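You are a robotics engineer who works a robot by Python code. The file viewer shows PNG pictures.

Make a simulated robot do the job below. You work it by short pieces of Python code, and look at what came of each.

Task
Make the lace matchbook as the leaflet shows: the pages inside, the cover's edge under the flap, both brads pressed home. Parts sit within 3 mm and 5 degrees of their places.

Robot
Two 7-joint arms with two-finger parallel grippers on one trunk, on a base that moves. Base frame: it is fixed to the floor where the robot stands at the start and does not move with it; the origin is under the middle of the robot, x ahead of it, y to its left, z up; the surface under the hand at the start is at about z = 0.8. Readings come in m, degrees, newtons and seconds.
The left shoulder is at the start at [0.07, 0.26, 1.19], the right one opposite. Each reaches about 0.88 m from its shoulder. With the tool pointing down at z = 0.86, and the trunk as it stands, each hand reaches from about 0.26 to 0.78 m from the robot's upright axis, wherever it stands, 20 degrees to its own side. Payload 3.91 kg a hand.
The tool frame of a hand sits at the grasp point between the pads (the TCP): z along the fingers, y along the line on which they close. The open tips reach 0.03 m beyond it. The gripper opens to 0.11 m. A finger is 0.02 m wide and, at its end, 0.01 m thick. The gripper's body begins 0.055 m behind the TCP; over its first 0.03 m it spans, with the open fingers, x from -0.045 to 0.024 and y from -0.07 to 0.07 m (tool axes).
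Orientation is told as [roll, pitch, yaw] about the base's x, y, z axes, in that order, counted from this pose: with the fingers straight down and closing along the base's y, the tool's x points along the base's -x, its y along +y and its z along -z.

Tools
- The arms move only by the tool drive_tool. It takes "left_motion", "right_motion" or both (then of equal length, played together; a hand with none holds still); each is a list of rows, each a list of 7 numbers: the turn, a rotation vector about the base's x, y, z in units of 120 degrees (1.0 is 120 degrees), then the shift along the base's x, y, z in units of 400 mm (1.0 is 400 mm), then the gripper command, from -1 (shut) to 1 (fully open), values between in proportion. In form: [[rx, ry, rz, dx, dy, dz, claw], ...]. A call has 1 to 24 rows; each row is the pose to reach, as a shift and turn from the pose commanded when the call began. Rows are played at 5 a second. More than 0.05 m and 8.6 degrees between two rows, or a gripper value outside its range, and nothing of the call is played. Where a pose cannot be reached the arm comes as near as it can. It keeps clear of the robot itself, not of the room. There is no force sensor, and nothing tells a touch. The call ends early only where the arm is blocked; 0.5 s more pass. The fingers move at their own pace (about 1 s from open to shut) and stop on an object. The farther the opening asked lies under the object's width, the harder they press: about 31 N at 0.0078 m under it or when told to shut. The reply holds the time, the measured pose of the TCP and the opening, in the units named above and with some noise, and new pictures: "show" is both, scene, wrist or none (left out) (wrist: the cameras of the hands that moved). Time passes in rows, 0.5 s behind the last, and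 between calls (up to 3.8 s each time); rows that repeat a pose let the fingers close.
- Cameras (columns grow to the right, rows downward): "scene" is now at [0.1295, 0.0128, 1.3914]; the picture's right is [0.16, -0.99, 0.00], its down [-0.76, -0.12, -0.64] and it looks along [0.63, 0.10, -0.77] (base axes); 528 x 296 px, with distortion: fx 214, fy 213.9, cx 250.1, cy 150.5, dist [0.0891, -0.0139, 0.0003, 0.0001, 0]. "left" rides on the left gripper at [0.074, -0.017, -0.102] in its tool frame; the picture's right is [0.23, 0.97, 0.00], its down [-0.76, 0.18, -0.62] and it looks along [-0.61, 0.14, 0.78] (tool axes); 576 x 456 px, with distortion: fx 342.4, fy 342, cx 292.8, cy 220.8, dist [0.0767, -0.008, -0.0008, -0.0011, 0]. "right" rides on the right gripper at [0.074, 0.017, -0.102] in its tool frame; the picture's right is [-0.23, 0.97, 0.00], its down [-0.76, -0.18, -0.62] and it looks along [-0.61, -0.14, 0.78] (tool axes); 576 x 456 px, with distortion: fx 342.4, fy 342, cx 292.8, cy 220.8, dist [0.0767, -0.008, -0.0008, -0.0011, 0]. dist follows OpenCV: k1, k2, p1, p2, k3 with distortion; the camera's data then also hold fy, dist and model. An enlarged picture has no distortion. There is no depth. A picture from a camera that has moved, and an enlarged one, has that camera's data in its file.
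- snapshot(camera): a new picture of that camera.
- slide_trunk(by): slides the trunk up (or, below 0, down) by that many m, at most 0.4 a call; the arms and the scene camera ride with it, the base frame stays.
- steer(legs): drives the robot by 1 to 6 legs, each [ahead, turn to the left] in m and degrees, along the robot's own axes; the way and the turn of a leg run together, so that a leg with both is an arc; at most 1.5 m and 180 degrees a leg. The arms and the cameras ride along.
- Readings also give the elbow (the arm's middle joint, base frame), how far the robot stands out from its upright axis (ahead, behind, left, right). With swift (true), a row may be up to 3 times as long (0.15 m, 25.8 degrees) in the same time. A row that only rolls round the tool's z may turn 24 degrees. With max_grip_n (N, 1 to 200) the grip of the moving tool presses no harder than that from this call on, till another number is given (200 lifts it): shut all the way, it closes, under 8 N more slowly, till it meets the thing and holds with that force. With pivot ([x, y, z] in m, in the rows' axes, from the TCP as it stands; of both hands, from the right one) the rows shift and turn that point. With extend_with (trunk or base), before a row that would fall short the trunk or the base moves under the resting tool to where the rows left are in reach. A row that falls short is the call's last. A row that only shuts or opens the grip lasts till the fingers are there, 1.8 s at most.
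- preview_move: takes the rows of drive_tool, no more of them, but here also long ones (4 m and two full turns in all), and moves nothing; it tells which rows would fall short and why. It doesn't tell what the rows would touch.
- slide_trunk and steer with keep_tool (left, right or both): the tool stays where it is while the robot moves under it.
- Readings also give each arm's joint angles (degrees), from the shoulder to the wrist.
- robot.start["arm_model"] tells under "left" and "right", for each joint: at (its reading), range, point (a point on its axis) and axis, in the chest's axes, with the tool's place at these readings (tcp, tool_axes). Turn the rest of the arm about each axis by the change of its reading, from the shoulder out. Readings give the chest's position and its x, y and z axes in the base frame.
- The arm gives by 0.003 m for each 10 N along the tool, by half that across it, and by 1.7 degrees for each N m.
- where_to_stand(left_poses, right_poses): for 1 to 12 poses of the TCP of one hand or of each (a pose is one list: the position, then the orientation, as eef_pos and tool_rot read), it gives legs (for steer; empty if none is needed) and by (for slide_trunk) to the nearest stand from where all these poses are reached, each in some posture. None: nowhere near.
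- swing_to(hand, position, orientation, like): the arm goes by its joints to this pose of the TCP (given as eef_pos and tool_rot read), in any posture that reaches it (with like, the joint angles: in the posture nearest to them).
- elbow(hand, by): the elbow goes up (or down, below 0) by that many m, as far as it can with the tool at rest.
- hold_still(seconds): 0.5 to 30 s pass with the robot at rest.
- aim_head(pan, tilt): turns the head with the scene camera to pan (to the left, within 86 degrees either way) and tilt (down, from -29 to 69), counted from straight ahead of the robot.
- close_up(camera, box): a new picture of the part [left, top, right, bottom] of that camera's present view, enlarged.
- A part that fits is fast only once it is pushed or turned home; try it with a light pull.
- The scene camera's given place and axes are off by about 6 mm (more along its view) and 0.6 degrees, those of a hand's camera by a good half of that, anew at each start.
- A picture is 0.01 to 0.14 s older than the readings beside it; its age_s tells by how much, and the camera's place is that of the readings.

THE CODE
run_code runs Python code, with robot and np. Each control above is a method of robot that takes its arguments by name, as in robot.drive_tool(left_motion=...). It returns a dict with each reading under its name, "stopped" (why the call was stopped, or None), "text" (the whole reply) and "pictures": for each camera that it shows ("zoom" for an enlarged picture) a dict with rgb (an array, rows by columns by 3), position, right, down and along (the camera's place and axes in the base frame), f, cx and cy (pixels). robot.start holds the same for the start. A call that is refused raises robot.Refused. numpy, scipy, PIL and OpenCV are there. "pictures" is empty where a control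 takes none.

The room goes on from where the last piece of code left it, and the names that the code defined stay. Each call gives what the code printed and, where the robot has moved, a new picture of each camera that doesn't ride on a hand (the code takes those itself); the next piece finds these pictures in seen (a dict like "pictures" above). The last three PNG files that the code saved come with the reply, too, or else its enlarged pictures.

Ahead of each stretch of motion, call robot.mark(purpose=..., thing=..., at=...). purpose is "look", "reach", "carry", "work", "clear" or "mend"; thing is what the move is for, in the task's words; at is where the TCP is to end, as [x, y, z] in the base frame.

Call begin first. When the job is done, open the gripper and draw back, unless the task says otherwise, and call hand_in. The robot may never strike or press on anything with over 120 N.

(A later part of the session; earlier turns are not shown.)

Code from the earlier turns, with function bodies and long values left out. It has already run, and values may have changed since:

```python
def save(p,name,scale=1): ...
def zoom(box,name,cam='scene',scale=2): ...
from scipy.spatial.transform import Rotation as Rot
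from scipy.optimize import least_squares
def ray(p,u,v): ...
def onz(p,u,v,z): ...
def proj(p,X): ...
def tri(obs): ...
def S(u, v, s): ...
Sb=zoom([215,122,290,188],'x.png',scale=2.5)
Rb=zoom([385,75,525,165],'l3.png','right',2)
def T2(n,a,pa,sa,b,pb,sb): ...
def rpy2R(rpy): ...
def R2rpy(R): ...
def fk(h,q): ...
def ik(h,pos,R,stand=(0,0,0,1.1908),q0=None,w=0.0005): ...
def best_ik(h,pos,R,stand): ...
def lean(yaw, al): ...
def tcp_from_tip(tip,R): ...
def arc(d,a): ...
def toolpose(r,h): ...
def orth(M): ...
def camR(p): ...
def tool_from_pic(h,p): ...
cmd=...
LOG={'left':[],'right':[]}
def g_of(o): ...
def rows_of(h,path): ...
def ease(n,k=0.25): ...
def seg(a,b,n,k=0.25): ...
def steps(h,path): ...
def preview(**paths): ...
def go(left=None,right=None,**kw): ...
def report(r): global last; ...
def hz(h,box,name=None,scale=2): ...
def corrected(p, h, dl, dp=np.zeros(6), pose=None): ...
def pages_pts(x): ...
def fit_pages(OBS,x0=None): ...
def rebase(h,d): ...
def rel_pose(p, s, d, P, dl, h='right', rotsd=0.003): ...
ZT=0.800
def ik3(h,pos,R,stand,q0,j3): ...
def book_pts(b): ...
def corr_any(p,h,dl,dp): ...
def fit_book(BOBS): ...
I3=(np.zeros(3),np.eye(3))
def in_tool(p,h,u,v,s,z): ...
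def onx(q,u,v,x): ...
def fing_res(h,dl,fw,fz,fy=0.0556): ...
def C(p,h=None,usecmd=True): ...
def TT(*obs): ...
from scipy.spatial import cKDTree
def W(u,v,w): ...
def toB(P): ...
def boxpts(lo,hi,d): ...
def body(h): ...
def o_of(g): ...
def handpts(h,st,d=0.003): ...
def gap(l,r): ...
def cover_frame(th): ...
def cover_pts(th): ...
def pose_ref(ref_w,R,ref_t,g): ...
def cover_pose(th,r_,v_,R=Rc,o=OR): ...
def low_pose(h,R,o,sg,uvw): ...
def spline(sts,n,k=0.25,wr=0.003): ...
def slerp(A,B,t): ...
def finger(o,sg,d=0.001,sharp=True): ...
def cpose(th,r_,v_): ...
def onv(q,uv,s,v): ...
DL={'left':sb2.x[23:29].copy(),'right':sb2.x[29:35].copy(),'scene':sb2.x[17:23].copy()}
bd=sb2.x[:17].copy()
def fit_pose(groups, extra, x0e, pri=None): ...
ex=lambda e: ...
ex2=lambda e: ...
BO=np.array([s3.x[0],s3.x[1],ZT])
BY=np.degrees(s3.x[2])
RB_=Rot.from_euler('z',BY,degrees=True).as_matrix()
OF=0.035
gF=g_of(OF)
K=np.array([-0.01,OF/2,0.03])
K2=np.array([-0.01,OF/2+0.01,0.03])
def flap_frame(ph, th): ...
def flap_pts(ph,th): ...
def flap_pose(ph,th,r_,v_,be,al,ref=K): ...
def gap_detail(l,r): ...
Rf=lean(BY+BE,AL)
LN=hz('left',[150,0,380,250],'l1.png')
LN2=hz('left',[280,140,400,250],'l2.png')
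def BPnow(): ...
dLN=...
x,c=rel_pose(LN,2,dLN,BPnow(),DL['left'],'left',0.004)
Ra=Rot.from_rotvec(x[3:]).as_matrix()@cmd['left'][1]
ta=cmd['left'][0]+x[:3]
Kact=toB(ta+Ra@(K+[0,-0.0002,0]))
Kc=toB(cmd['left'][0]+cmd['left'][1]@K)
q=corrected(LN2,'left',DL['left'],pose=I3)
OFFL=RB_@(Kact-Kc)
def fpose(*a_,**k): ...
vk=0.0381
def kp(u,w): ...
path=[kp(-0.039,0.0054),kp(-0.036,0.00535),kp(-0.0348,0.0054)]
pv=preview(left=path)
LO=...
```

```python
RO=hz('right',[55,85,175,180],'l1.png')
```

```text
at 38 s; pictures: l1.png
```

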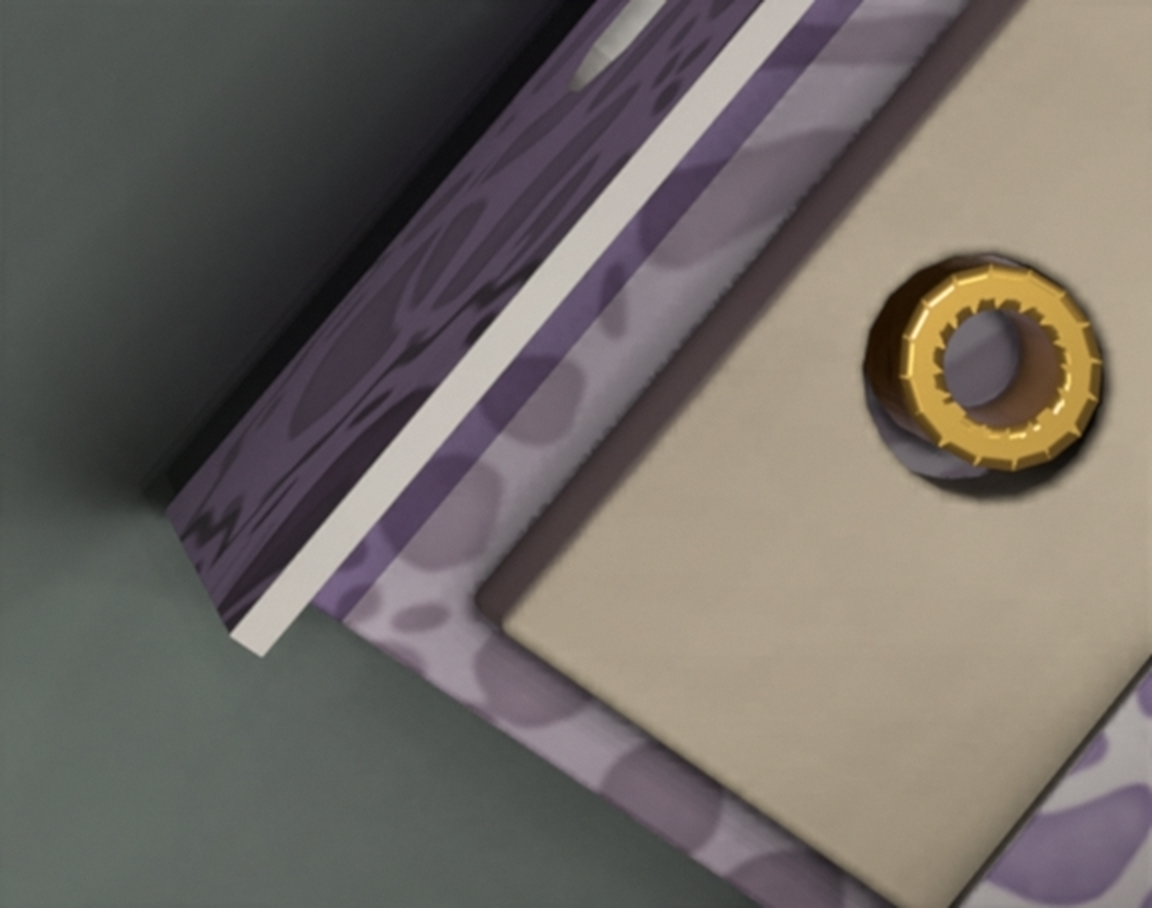

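```python
def ex3(e):
    # e: root (outer face) u,w ; flap angle ; thickness ; cover edge u,w ; cover hinge u,w
    root=np.array([e[0],0,e[1]]); t=e[2]; d=np.array([-np.cos(t),0,np.sin(t)]); n=np.array([-np.sin(t),0,-np.cos(t)]); V=np.array([0,0.051,0]); E=np.array([0,0.028,0])
    o={'rootR':root-V,'rootL':root+V,'tipoR':root+0.03*d-V,'tipoL':root+0.03*d+V,'tipiR':root+0.03*d-V-e[3]*n,'hoR':root+0.0111*d-E,'hoL':root+0.0111*d+E}
    o.update(ex(e[4:8])); return o
pri3=lambda e:[(e[4]-0.0231)/0.001,(e[5]-0.007)/0.0005,(e[6]-0.0995)/0.001,(e[7]-0.0064)/0.0007]
groups=[('left',[(LO,2,{'tipoR':(391,131),'tipiR':(386,137),'rootR':(521,146),'hoR':(565,257),'hoL':(788,548),'ceR':(432,286),'ceL':(776,740),'chR':(296,524)})]),
 ('right',[(RO,2,{'tipoR':(230,636),'tipiR':(263,658),'rootR':(165,513),'eyeR':(1003,367),'sinR':(342,621)})])]
s5,P5=fit_pose(groups,ex3,[-0.008,0.001,1.5,0.0008,0.023,0.007,0.0995,0.0064],pri3); print(np.degrees(s5.x[5]))
```

```text
pose [536.4373 279.7591] 4.478643700270511 extra [  -7.4547    4.0503 1440.1365    0.9759   23.4953    6.6106   98.8845
    6.603 ] sd [0.1437 0.5245 3.4944 0.0547 0.373  0.4112 0.6778 0.5279] cost 10.0 19
[[-0.4093  0.4347  1.2159 -0.3702  0.1568  0.5415]
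 [ 0.4093 -0.4347  1.0896 -1.5418  0.0465 -0.4542]]
82.51374561390381
at 38 s; pictures: none, as the robot has not moved
```

```python
def flap_frame(ph,th):
    p,t=np.radians(ph),np.radians(th)
    h2=np.array([-0.0074*np.cos(p),0,0.0008+0.0074*np.sin(p)]); return h2,np.array([-np.cos(t),0,np.sin(t)]),np.array([-np.sin(t),0,-np.cos(t)])
cur=toB(cmd['left'][0]+OFFL+cmd['left'][1]@K2); h2,e,n=flap_frame(25,83); print('K2 now',cur*1000,'r',(cur-h2)@e*1000)
plan=[(31,91,.0150,.0432,19,39),(39,102,.0140,.043,12,41),(48,115,.0135,.0428,5,43),(58,129,.0135,.0425,1,45),(68,143,.0137,.0425,0,46),(78,156,.014,.0425,0,46),(86,167,.0145,.0425,0,46),(91,175,.015,.0425,0,46),(93,180,.0153,.0425,0,46)]
path=[]
for ph,th,r_,v_,be,al in plan:
    st,refB,rc,vc=flap_pose(ph,th,r_,v_,be,al,ref=K2); st[0]=st[0]-OFFL; path.append(st)
    up=st[0]+OFFL+finger(OF,-1,0.001)@st[1].T
    print(ph,th,np.round(refB*1000,1),'contact',round(rc*1000,1),round(vc*1000,1),'upper',round(cKDTree(flap_pts(ph,th)).query(up)[0].min()*1000,1),'hands',round(gap(st,cmd['right'])*1000),'nut',round(np.linalg.norm(handpts('left',st)-[0.527,0.395,0.817],axis=1).min()*1000))
path.append([path[-1][0]+[0,0,-0.0014],path[-1][1],gF])
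pv=preview(left=path)
```

```text
K2 now [-12.6206  45.2781  18.2396] r 14.92628873272318
31 91 [-9.3 43.2 19.7] contact 21.3 35.9 upper 13.4 hands 31 nut 53
39 102 [-3.8 43.  19.4] contact 20.7 35.6 upper 14.1 hands 39 nut 46
48 115 [ 0.  42.8 18.9] contact 13.5 42.8 upper 16.8 hands 44 nut 42
58 129 [ 4.  42.5 18.1] contact 13.5 42.5 upper 22.1 hands 43 nut 39
68 143 [ 7.7 42.5 16.5] contact 13.7 42.5 upper 26.8 hands 41 nut 36
78 156 [10.9 42.5 14.5] contact 14.0 42.5 upper 30.4 hands 38 nut 34
86 167 [13.4 42.5 12.2] contact 14.5 42.5 upper 32.3 hands 36 nut 32
91 175 [15.  42.5 10.3] contact 15.0 42.5 upper 33.0 hands 35 nut 30
93 180 [15.7 42.5  9. ] contact 15.3 42.5 upper 33.2 hands 34 nut 29
[(np.float64(0.005138445500078802), np.float64(7.27976807618164))]
every row is in reach
at 38 s; pictures: scene
```

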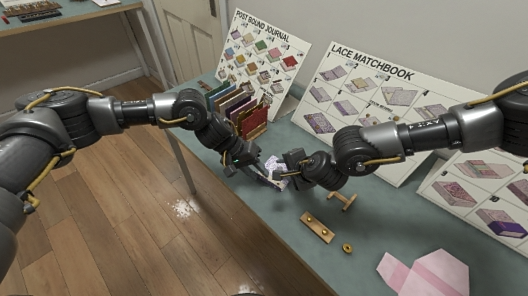

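```python
tr=cKDTree(handpts('right',cmd['right'],0.001))
cl=[round(tr.query(flap_pts(ph,th))[0].min()*1000,1) for ph,th,*_ in plan]; print(cl)
if min(cl)>3:
    robot.mark(purpose='work',thing='flap',at=[float(x) for x in path[-1][0]])
    r=go(left=path)
    LP=hz('left',[170,50,400,260],'l1.png'); RP=hz('right',[60,0,330,220],'l2.png')
    Sc9=hz('scene',[240,148,315,203],'l3.png',2.5)
```

```text
[np.float64(29.8), np.float64(23.8), np.float64(17.0), np.float64(10.6), np.float64(6.0), np.float64(4.2), np.float64(4.8), np.float64(4.9), np.float64(5.4)]
t 40.8 stopped None chest [0.1168, -0.0001, 1.2019]
  left cmd [0.537  0.3253 0.8474] err mm [-0.8  0.3  1.2] [1.5 0.5 1. ] rot [ 0.08  0.14 -0.01] open 0.0344 q [76.4, 19.8, -95.8, 71.5, -56.0, 33.0, 118.1]
  right cmd [0.5852 0.255  0.848 ] err mm [ 0.4 -0.6  1.8] [1.  0.5 1. ] rot [ 0.04  0.15 -0.11] open 0.0417 q [90.6, 16.9, -124.2, 110.1, -26.7, -39.8, -141.3]
at 41 s; pictures: scene, l1.png, l2.png, l3.png
```

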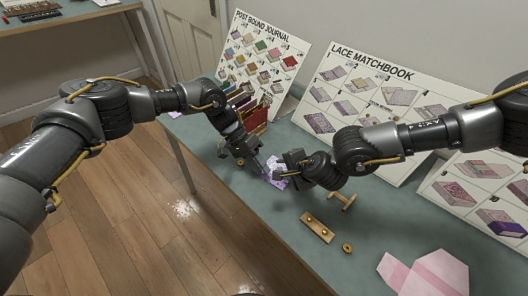

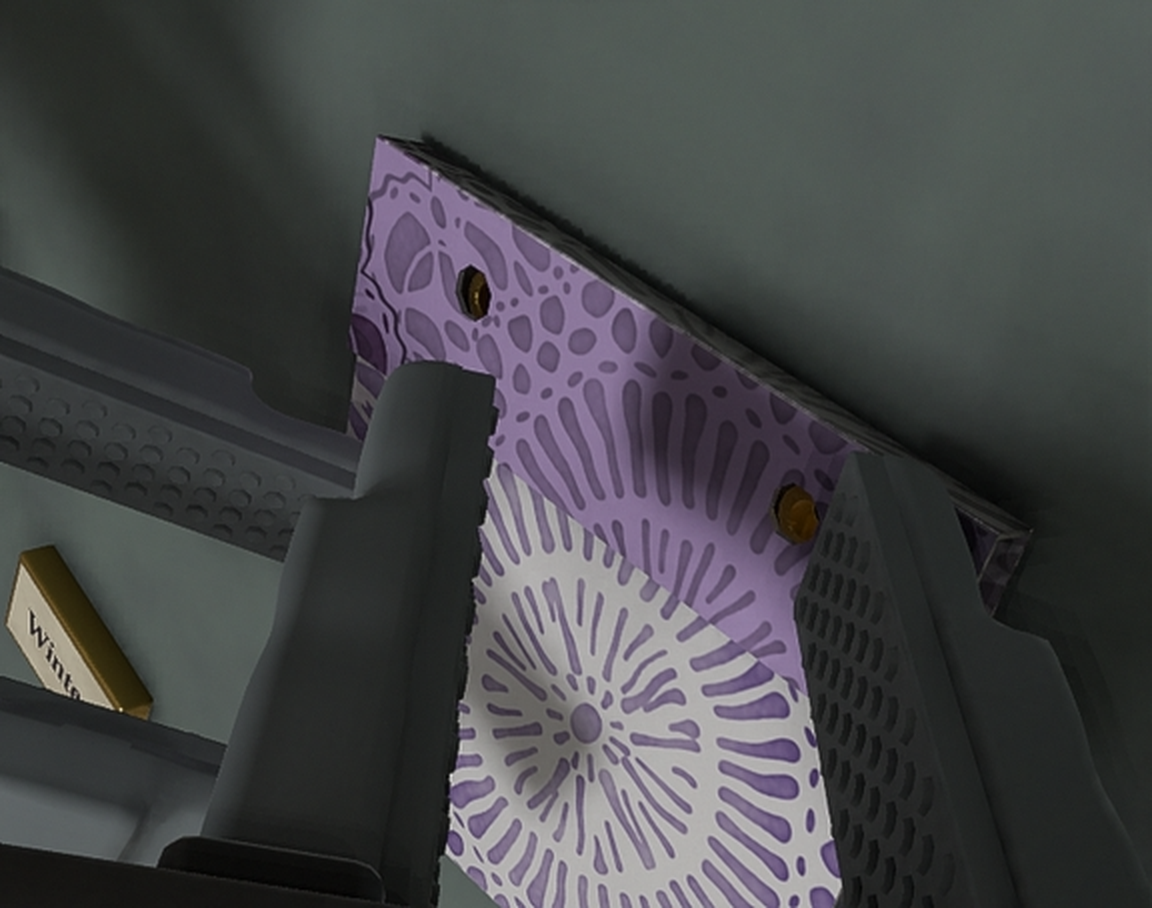

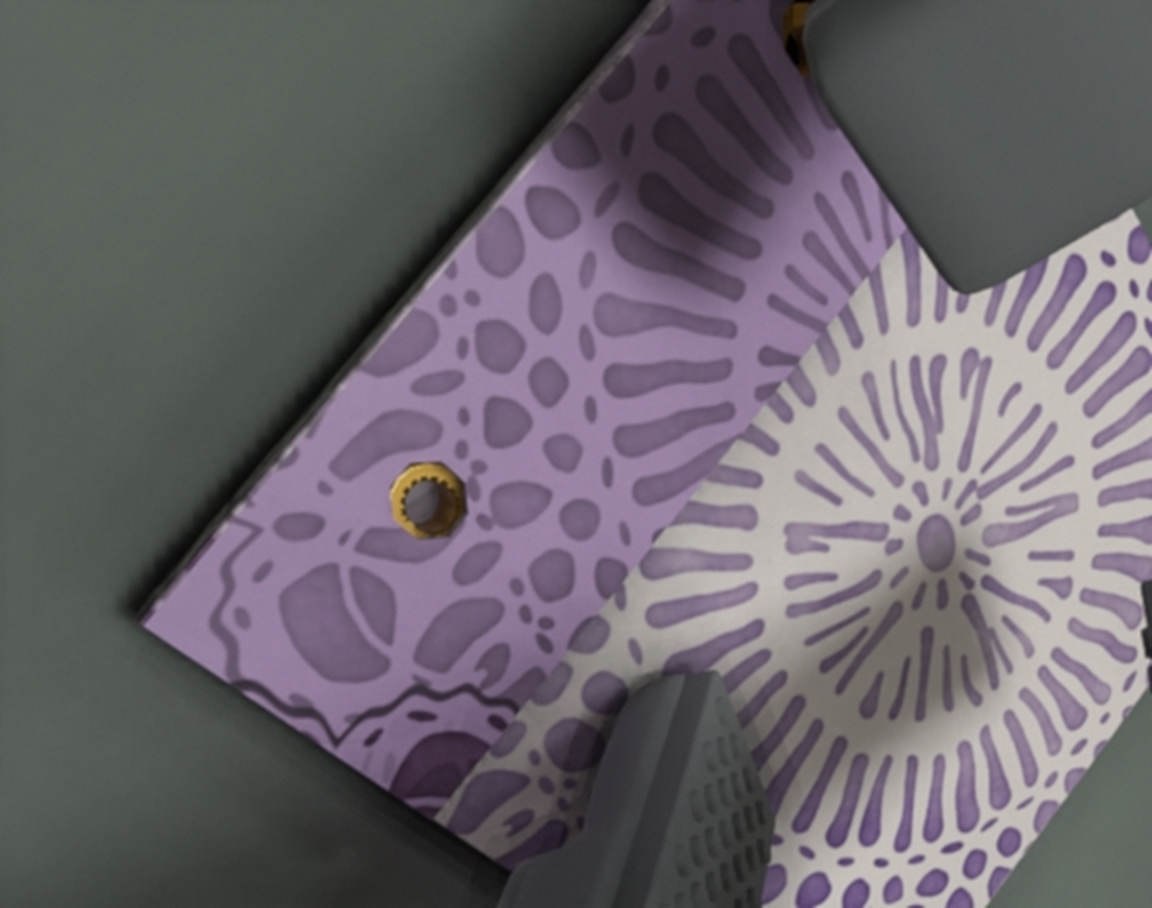

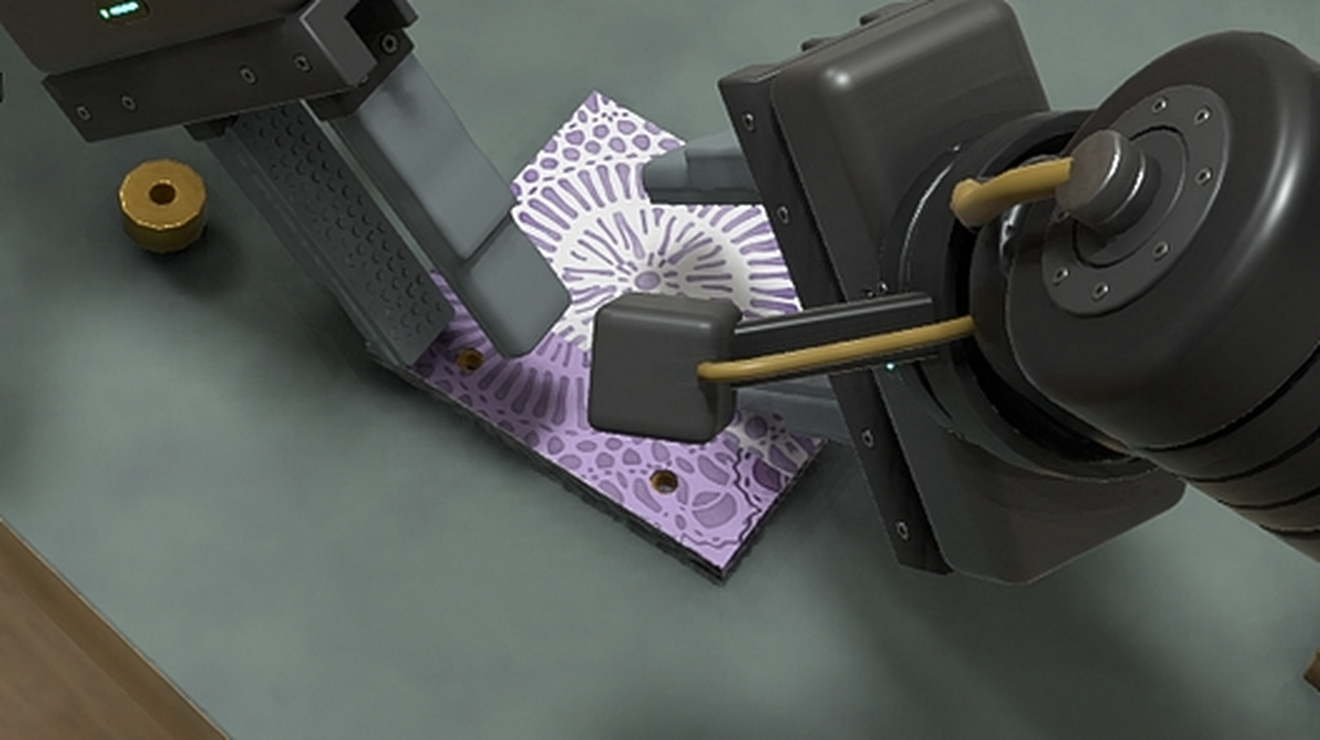

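```python
RQ=hz('right',[55,85,175,180],'l1.png')
LQ=hz('left',[275,115,395,210],'l2.png')
Sq=hz('scene',[275,195,363,255],'l3.png',2.5)
```

```text
at 41 s; pictures: l1.png, l2.png, l3.png
```

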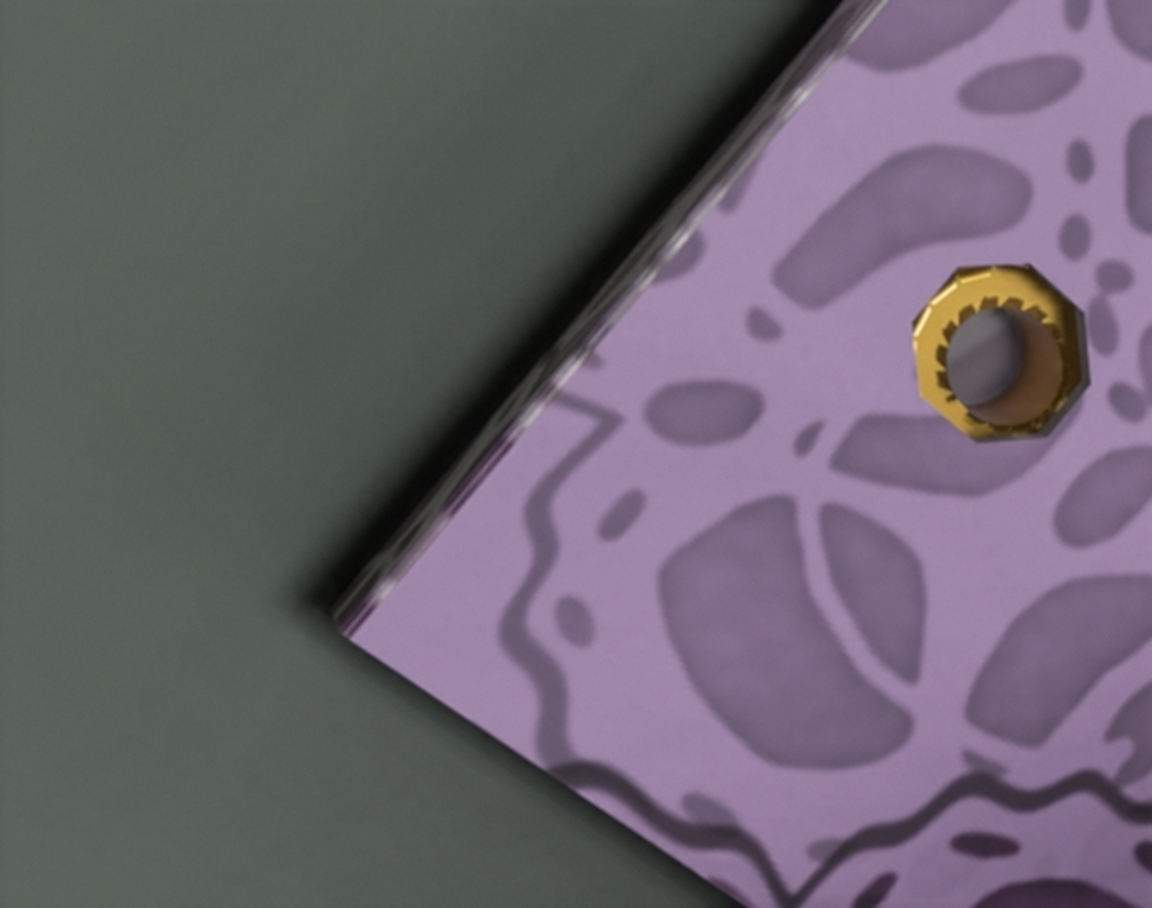

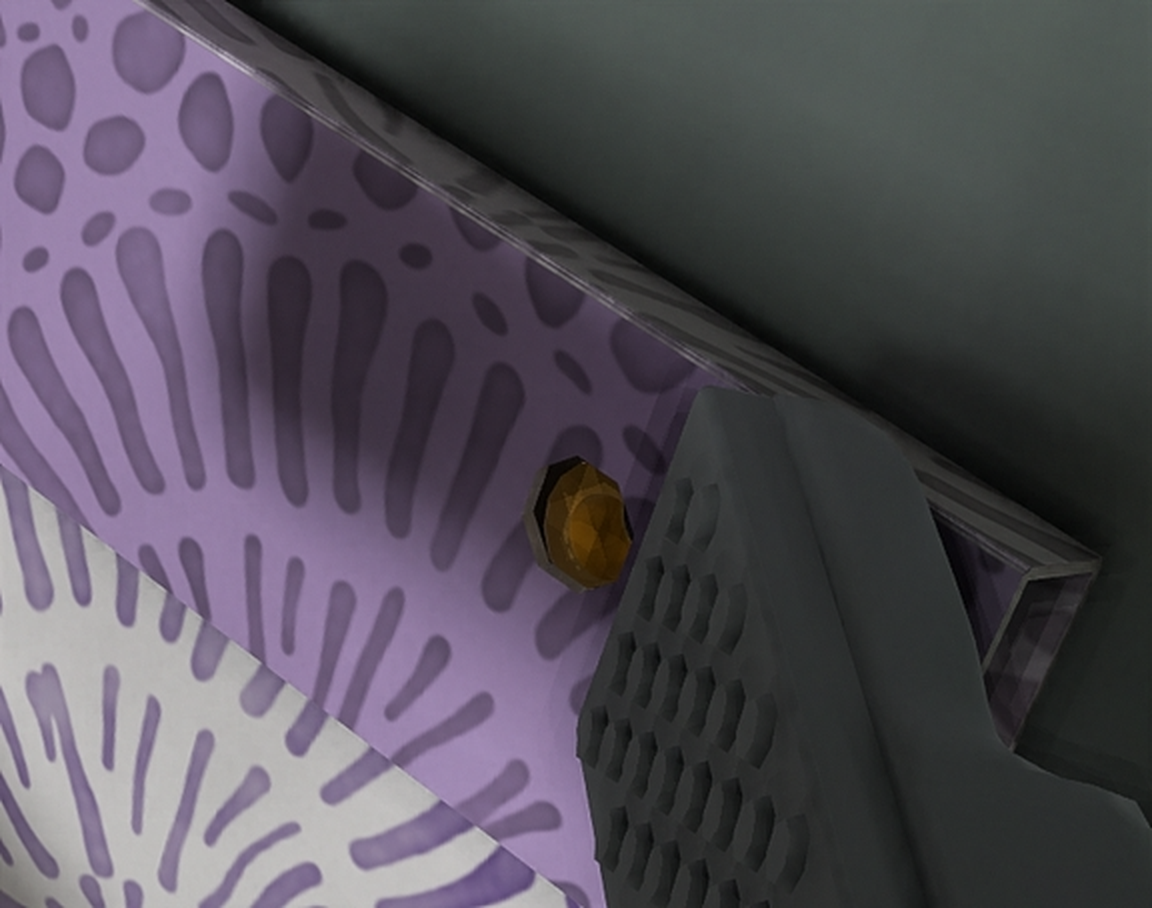

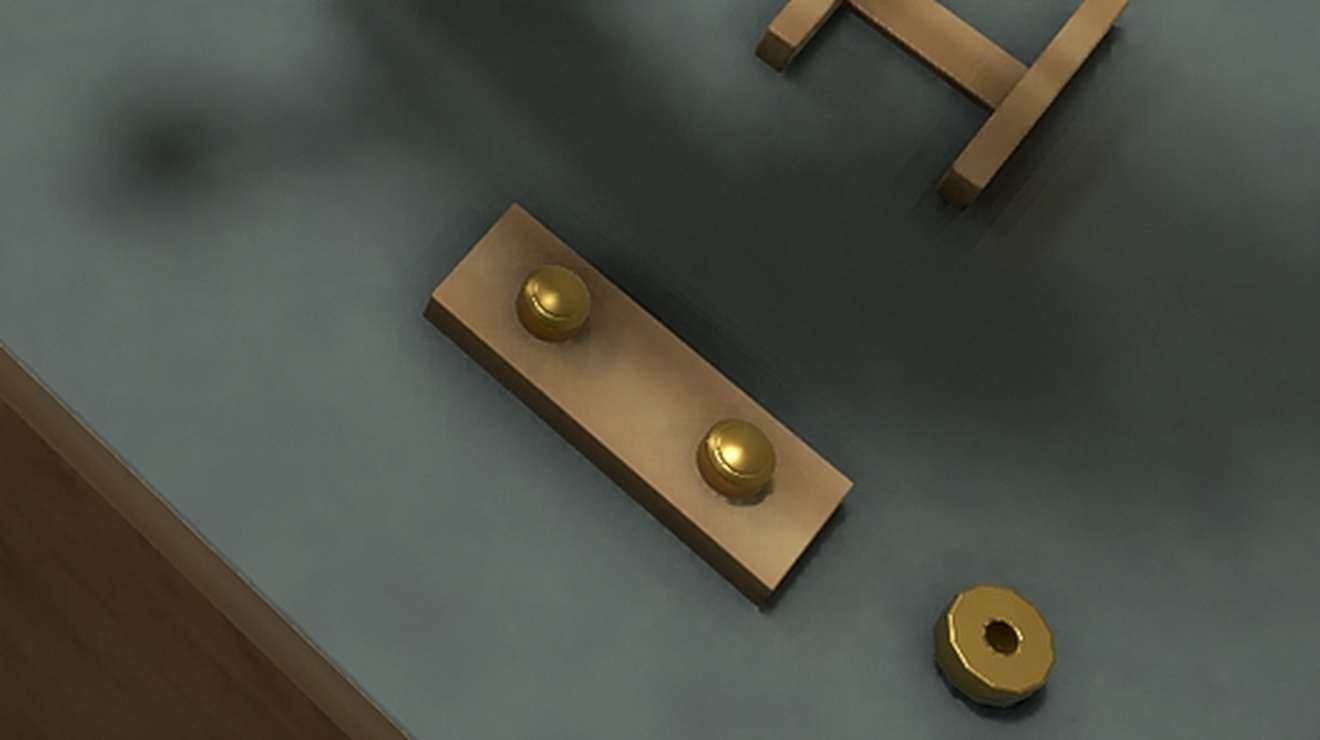

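```python
eR=onz(C(RQ),*S(1006,365,2),0.8058); hR=onz(C(RQ),*S(1002,353,2),0.8085); print('eyelet',eR,'hole-eyelet',(hR-eR)@RB_*1000,'hole dia',np.linalg.norm(onz(C(RQ),*S(913,350,2),0.8085)-onz(C(RQ),*S(1088,355,2),0.8085)))
def C0(p,h): return corr_any(p,h,DL[h],np.zeros(6))
for n,a_,b_,c_ in [('near y+',(399,590),(1070,254),(432,294)),('near y+ bot',(400,610),(1032,228),(423,316)),('near y-',(709,652),(430,346),(773,591)),('near y- bot',(707,670),(412,320),(761,606)),('far y+',(430,501),(1023,461),(516,204)),('brad y+',(483,541),(925,400),(553,293)),('brad y-',(646,574),(581,447),(739,449))]:
    X,e=tri([(C0(Sb,'scene'),*S(*a_,2.5)),(C0(Rb,'right'),*S(*b_,2)),(C0(Sq,'scene'),*S(*c_,2.5))]); print(n,X,np.round(e,4))
print('head dia',np.linalg.norm(onz(C0(Sq,'scene'),*S(699,455,2.5),0.82)-onz(C0(Sq,'scene'),*S(775,455,2.5),0.82)))
```

```text
eyelet [0.5475 0.2526 0.8058] hole-eyelet [-1.4161 -0.0423  2.7   ] hole dia 0.0066480707024729295
near y+ [0.4974 0.1391 0.8135] [0.001  0.0005 0.0005]
near y+ bot [0.4971 0.1391 0.8028] [0.0004 0.0004 0.0001]
near y- [0.4902 0.0497 0.8149] [0.0011 0.0005 0.0007]
near y- bot [0.4895 0.0497 0.8066] [0.0009 0.0004 0.0006]
far y+ [0.528  0.1366 0.8146] [0.0007 0.0004 0.0003]
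brad y+ [0.512  0.118  0.8211] [0.0012 0.0005 0.0009]
brad y- [0.5088 0.0701 0.8206] [0.0007 0.0006 0.0008]
head dia 0.016316040841027266
at 41 s; pictures: none, as the robot has not moved
```

```python
b=cmd['left']; k2=b[0]+b[1]@K2
def lpose(al,du,dw=0): 
    R=lean(BY,al); return pose_ref(k2+RB_@[du,0,dw],R,K2,gF)
YB=BY
for al in (46,52):
    L_=lpose(al,0.0015)
    for yaw in (BY-10,BY,BY+10):
        st=[np.array([0.5475,0.2526,0.8405]),rpy2R([0,0,yaw]),g_of(0.024)]
        print(al,round(yaw),gap_detail(L_,st),'nut',round(np.linalg.norm(handpts('left',L_)-[0.527,0.395,0.817],axis=1).min()*1000),np.round(ik3('right',st[0],st[1],(0.116,0,32.4,1.202),last['right_joint angles'],-125)))
a=cmd['right']; Rb0=rpy2R([0,0,BY]); gB=g_of(0.032)
hovB=[np.array([0.5120,0.1180,0.872]),Rb0,gB]
wp=[a,[a[0]+[0,-0.002,0.018],a[1],a[2]],[np.array([0.560,0.205,0.888]),slerp(a[1],Rb0,0.35),g_of(0.038)],[np.array([0.519,0.130,0.885]),slerp(a[1],Rb0,0.9),gB],hovB]
pr=[a,a]+spline(wp,12,0.25)
pl=[lpose(46,0.0008),lpose(46,0.0015)]+[lpose(46+5*t,0.0015) for t in ease(12,0.3)]
print([(round(gap(l,r_)*1000),round((handpts('right',r_)[:,2].min()-ZT)*1000)) for l,r_ in zip(pl,pr)])
pv=preview(left=pl,right=pr)
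```

```text
46 -5 (5, array([  3., -27.,  30.]), array([10., 26., -4.])) nut 28 [  98.   -4. -125.   88.  -55.    9. -140.]
46 5 (6, array([ -7., -28.,  30.]), array([-3., 26., -4.])) nut 28 [  98.   -4. -125.   88.  -55.    9. -150.]
46 15 (5, array([ -7., -28.,  30.]), array([-10.,  27.,  -4.])) nut 28 [  98.   -4. -125.   88.  -55.    9. -160.]
52 -5 (9, array([  3., -27.,  30.]), array([ 10.,  26., -11.])) nut 22 [  98.   -4. -125.   88.  -55.    9. -140.]
52 5 (11, array([  7., -27.,  30.]), array([ 10.,  27., -11.])) nut 22 [  98.   -4. -125.   88.  -55.    9. -150.]
52 15 (9, array([ -7., -27.,  30.]), array([-10.,  27., -11.])) nut 22 [  98.   -4. -125.   88.  -55.    9. -160.]
[(34, 5), (33, 5), (34, 10), (37, 23), (36, 33), (39, 43), (48, 48), (62, 49), (80, 51), (100, 52), (119, 53), (133, 52), (134, 45), (133, 42)]
[(np.float64(0.0007999999999999446), np.float64(0.5952380952381046)), (np.float64(0.022724521842746138), np.float64(7.064929710525))]
every row is in reach
at 41 s; pictures: scene
```

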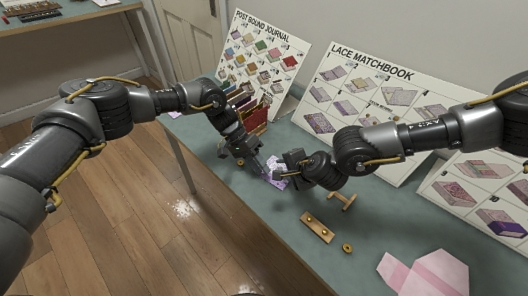

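```python
robot.mark(purpose='work',thing='flap',at=[float(x) for x in pl[1][0]])
r=go(left=pl[:2])
RR=hz('right',[55,85,175,180],'l1.png')
```

```text
t 41.3 stopped None chest [0.1166, -0.0002, 1.2018]
  left cmd [0.5385 0.3254 0.8474] err mm [-2.   0.3  1.1] [0.3 0.5 1. ] rot [ 0.03  0.21 -0.02] open 0.0346 q [76.5, 19.7, -95.8, 71.2, -56.1, 33.2, 118.0]
  right cmd [0.5852 0.255  0.848 ] err mm [ 0.4 -0.6  1.9] [1.7 0.6 1.6] rot [0.1  0.13 0.  ] open 0.0417 q [90.6, 16.9, -124.2, 110.1, -26.7, -39.8, -141.3]
at 41 s; pictures: scene, l1.png
```

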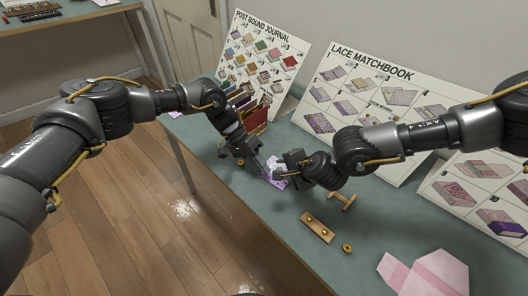

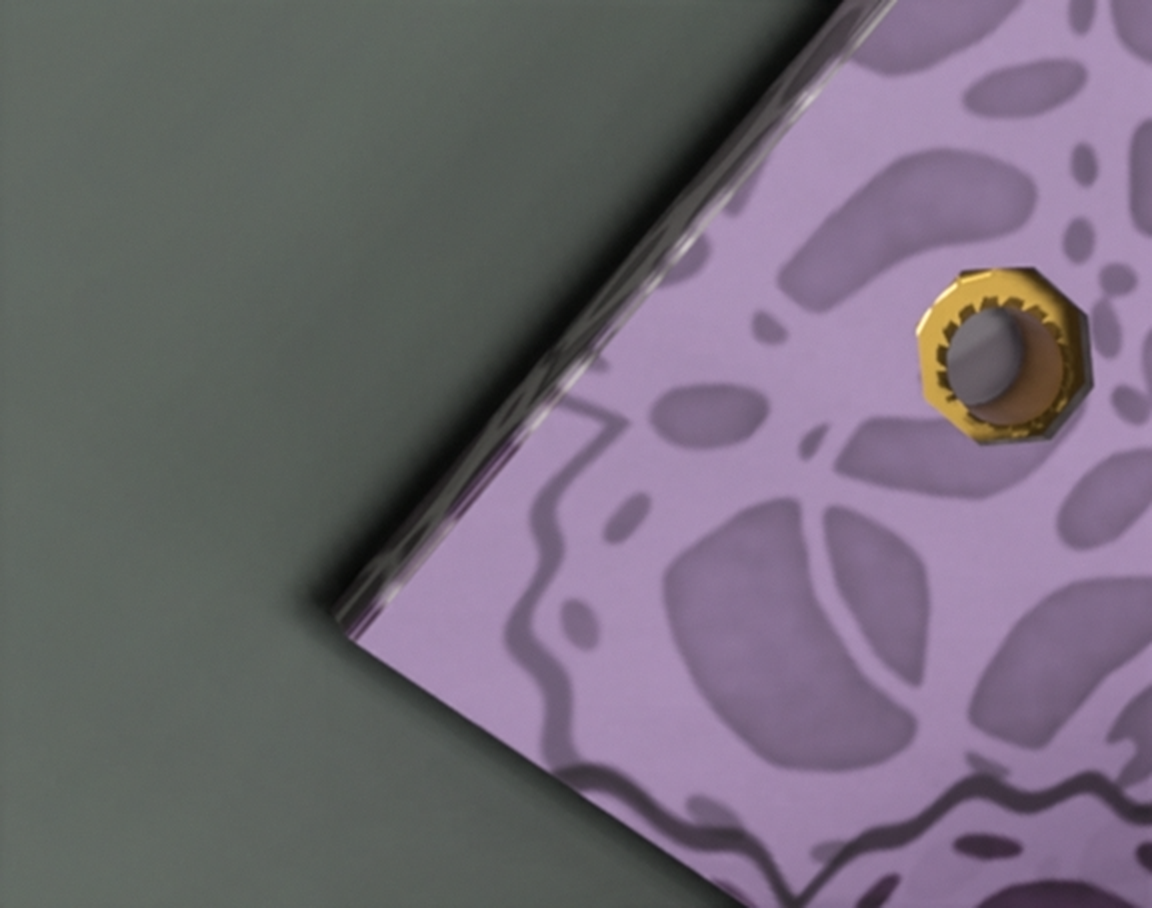

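```python
RR2=hz('right',[55,85,175,180],'l1.png')
t,R=tool_from_pic('left',robot.snapshot(camera='left')['pictures']['left']); print((t-cmd['left'][0])*1000)
```

```text
[0.3338 0.4804 0.9827]
at 41 s; pictures: l1.png
```

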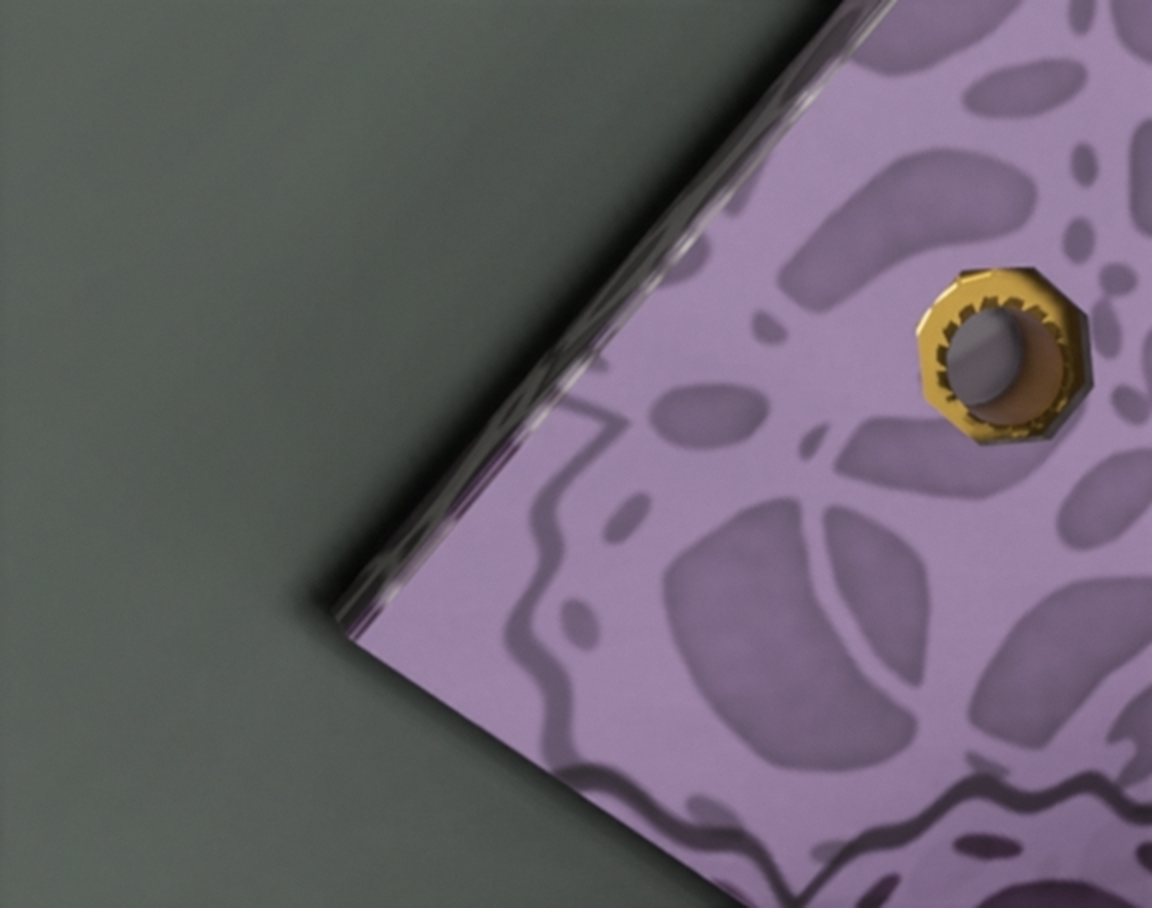

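```python
robot.mark(purpose='reach',thing='brad',at=[0.512,0.118,0.8435])
r=go(left=pl[2:],right=pr[2:])
RS=hz('right',[150,40,400,240],'l1.png')
LS=hz('left',[170,50,400,260],'l2.png')
Sc10=hz('scene',[240,148,315,203],'l3.png',2.5)
```

```text
t 44.1 stopped None chest [0.1182, 0.0003, 1.203]
  left cmd [0.5382 0.3289 0.847 ] err mm [ 0.1 -0.6  1.1] [-0.3 -0.2  1.2] rot [ 0.12 -0.03 -0.05] open 0.0346 q [75.2, 19.9, -96.3, 67.9, -54.4, 38.9, 115.5]
  right cmd [0.512 0.118 0.872] err mm [ 0.6 -0.2 -1.4] [0.3 0.9 0.5] rot [0.15 0.06 0.08] open 0.0321 q [105.3, 8.2, -128.2, 122.6, -51.5, -4.9, -135.0]
at 44 s; pictures: scene, l1.png, l2.png, l3.png
```

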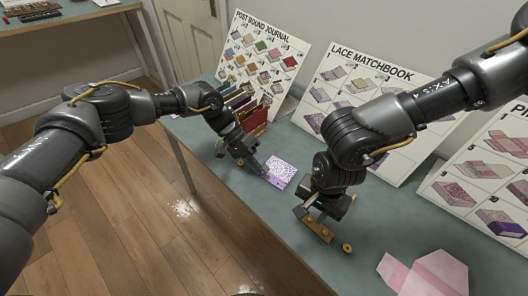

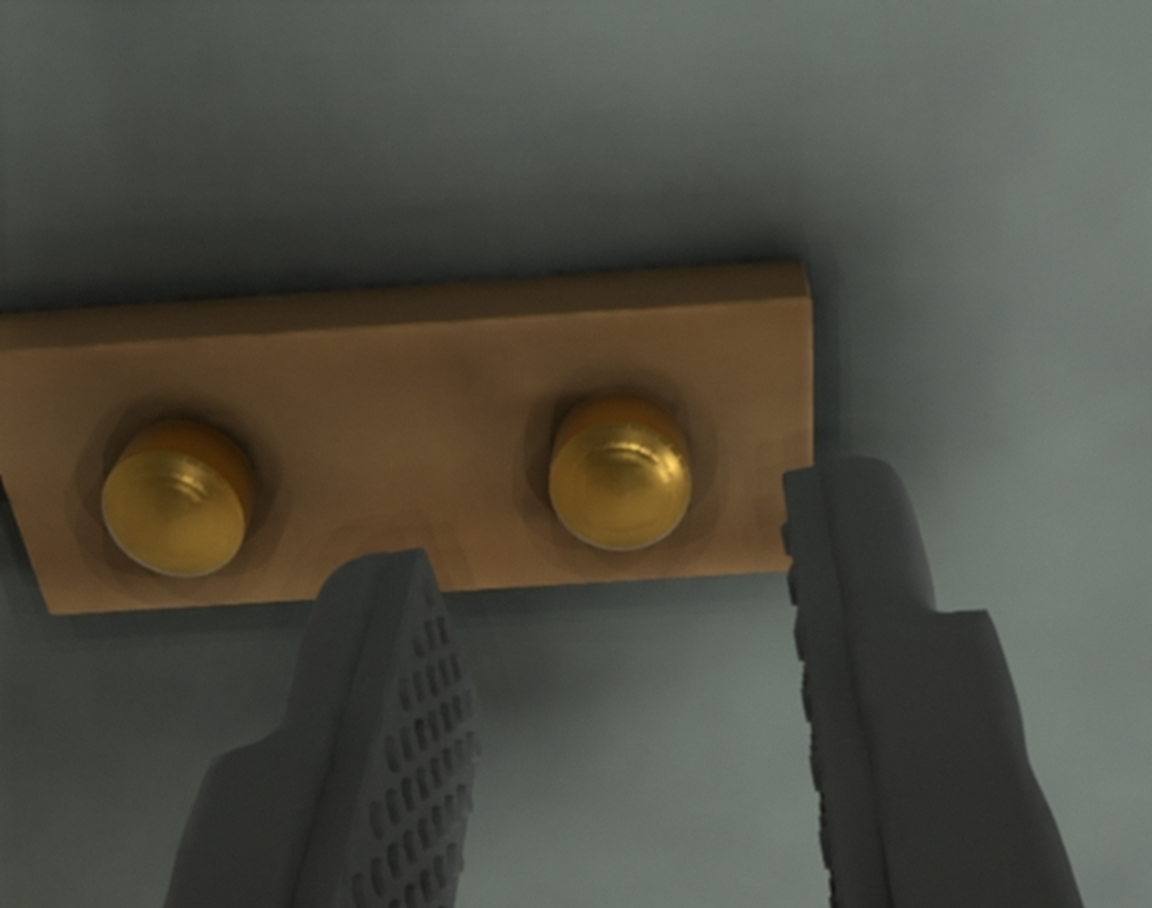

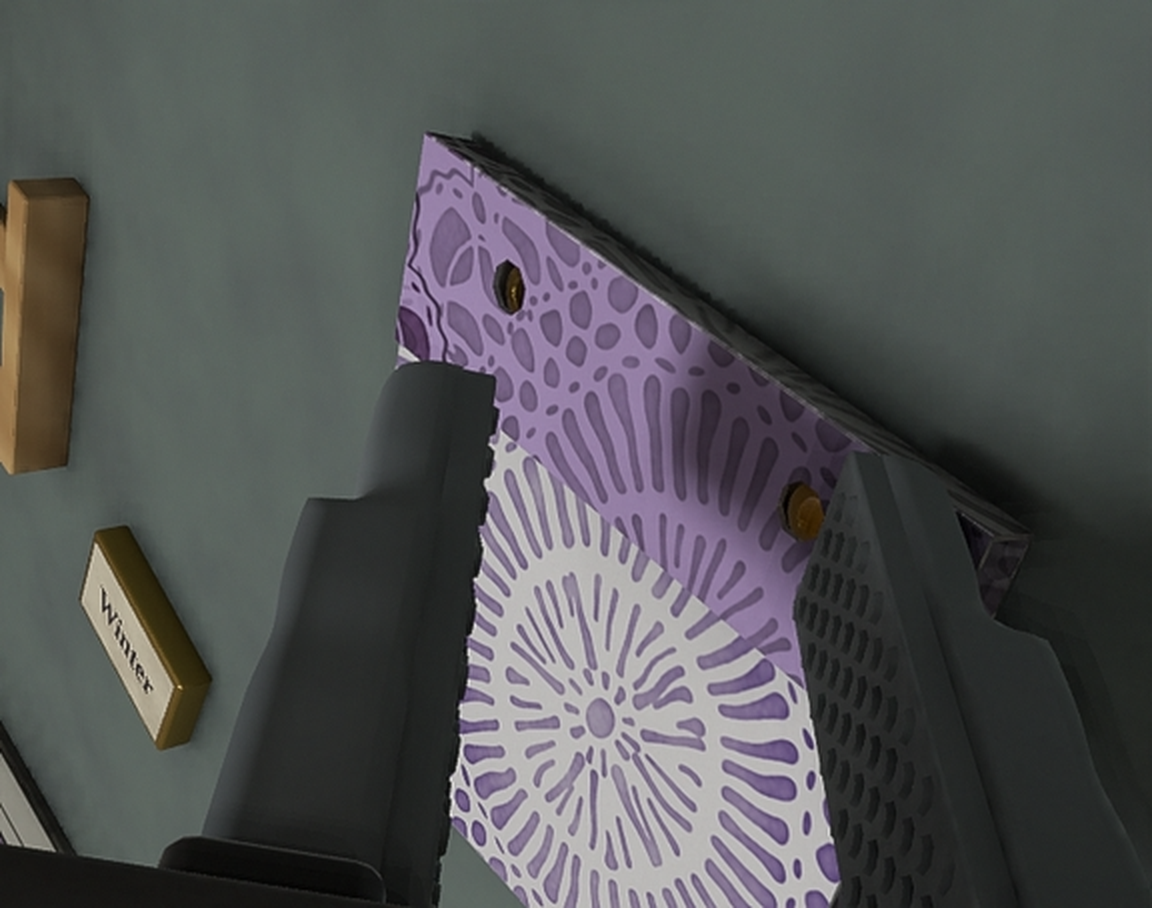

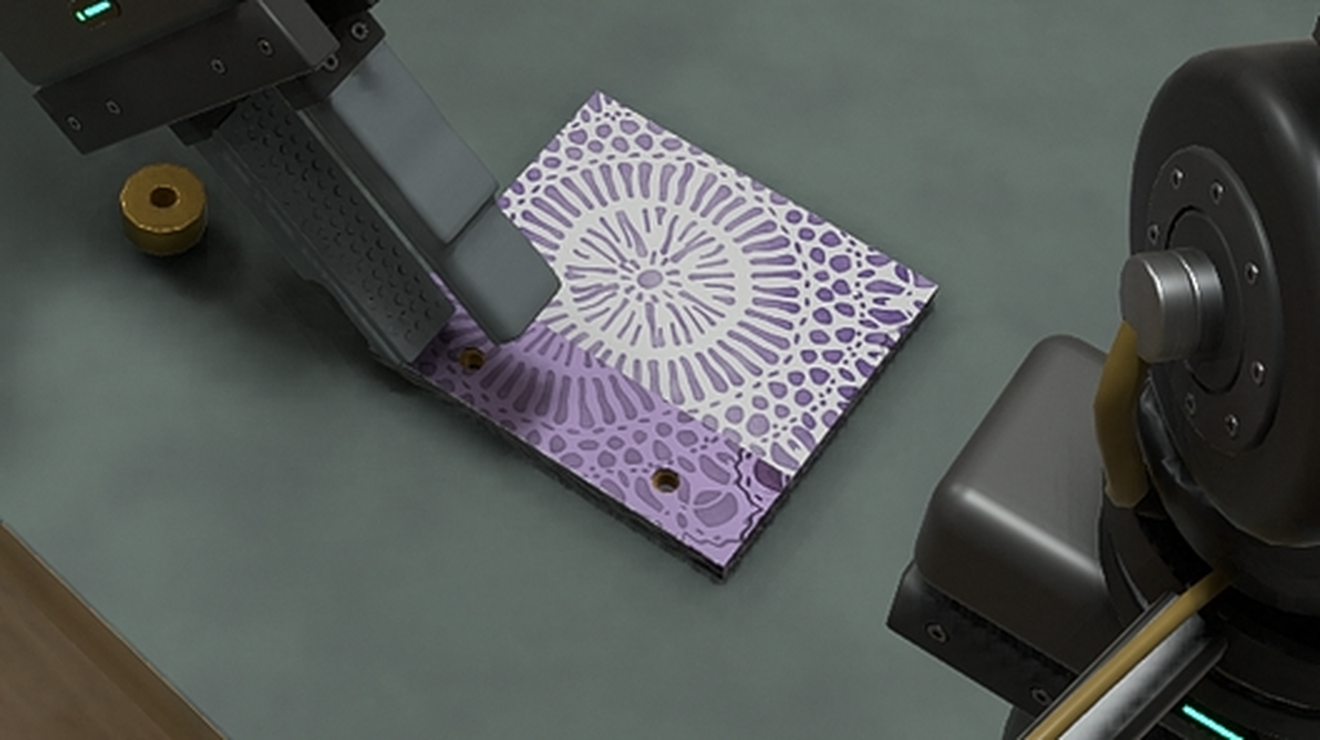

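```python
q=C(RS); pb=onz(q,*S(804,262,2),ZT); o,d=ray(q,*S(811,298,2)); pt=o+d*(pb[0]-o[0])/d[0]; print('block corner',pb,pt)
zb=pt[2]
def circ(c,r_,z,n=90):
    t=np.linspace(0,2*np.pi,n); return np.stack([c[0]+r_*np.cos(t),c[1]+r_*np.sin(t),np.full(n,z)],1)
def bbox(q,x,zb,s=2):
    uv=proj(q,np.r_[circ(x,x[2],zb),circ(x,x[2],x[3])])*s+(s-1)/2
    return np.array([uv[:,0].min(),uv[:,0].max(),uv[:,1].min(),uv[:,1].max()])
BR={}
for nm,bb,x0 in (('a',(548,692,394,549),[0.512,0.118]),('b',(102,253,420,576),[0.509,0.070])):
    s=least_squares(lambda x:bbox(q,x,zb)-bb,[*x0,0.008,zb+0.008],x_scale=0.001); BR[nm]=s.x; print(nm,s.x,s.cost)
```

```text
block corner [0.4973 0.1394 0.8   ] [0.4973 0.1393 0.8108]
a [0.5125 0.117  0.0078 0.8168] 2.455692443516801e-25
b [0.508  0.0689 0.0071 0.82  ] 1.6478988765704848e-25
at 44 s; pictures: none, as the robot has not moved
```

```python
gp=np.array([0.5125,0.1170,0.8427])
robot.mark(purpose='reach',thing='brad',at=[float(x) for x in gp])
path=seg(cmd['right'],[gp,Rb0,g_of(0.026)],5,0.4)+[[gp,Rb0,-1.0],[gp,Rb0,-1.0]]
r=go(right=path,max_grip_n=200)
RT=hz('right',[220,110,360,220],'l1.png')
c=proj(C(seen['scene']),[0.5125,0.117,0.815])[0]
hz('scene',[int(c[0]-44),int(c[1]-25),int(c[0]+44),int(c[1]+25)],'l3.png',2.5);
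```

```text
t 46.3 stopped None chest [0.1191, 0.0007, 1.2082]
  left cmd [0.5382 0.3289 0.847 ] err mm [ 0.1 -0.4  1. ] [ 0.5 -0.   2. ] rot [-0.11 -0.22 -0.1 ] open 0.0345 q [74.9, 19.7, -96.6, 67.2, -54.1, 39.1, 114.9]
  right cmd [0.5125 0.117  0.8427] err mm [ 0.3 -0.3 -0.4] [-0.5 -0.7 -1.1] rot [ 0.41 -0.03  0.01] open 0.0137 q [99.3, 8.9, -128.0, 119.9, -53.2, -9.1, -137.6]
at 46 s; pictures: scene, l1.png, l3.png
```

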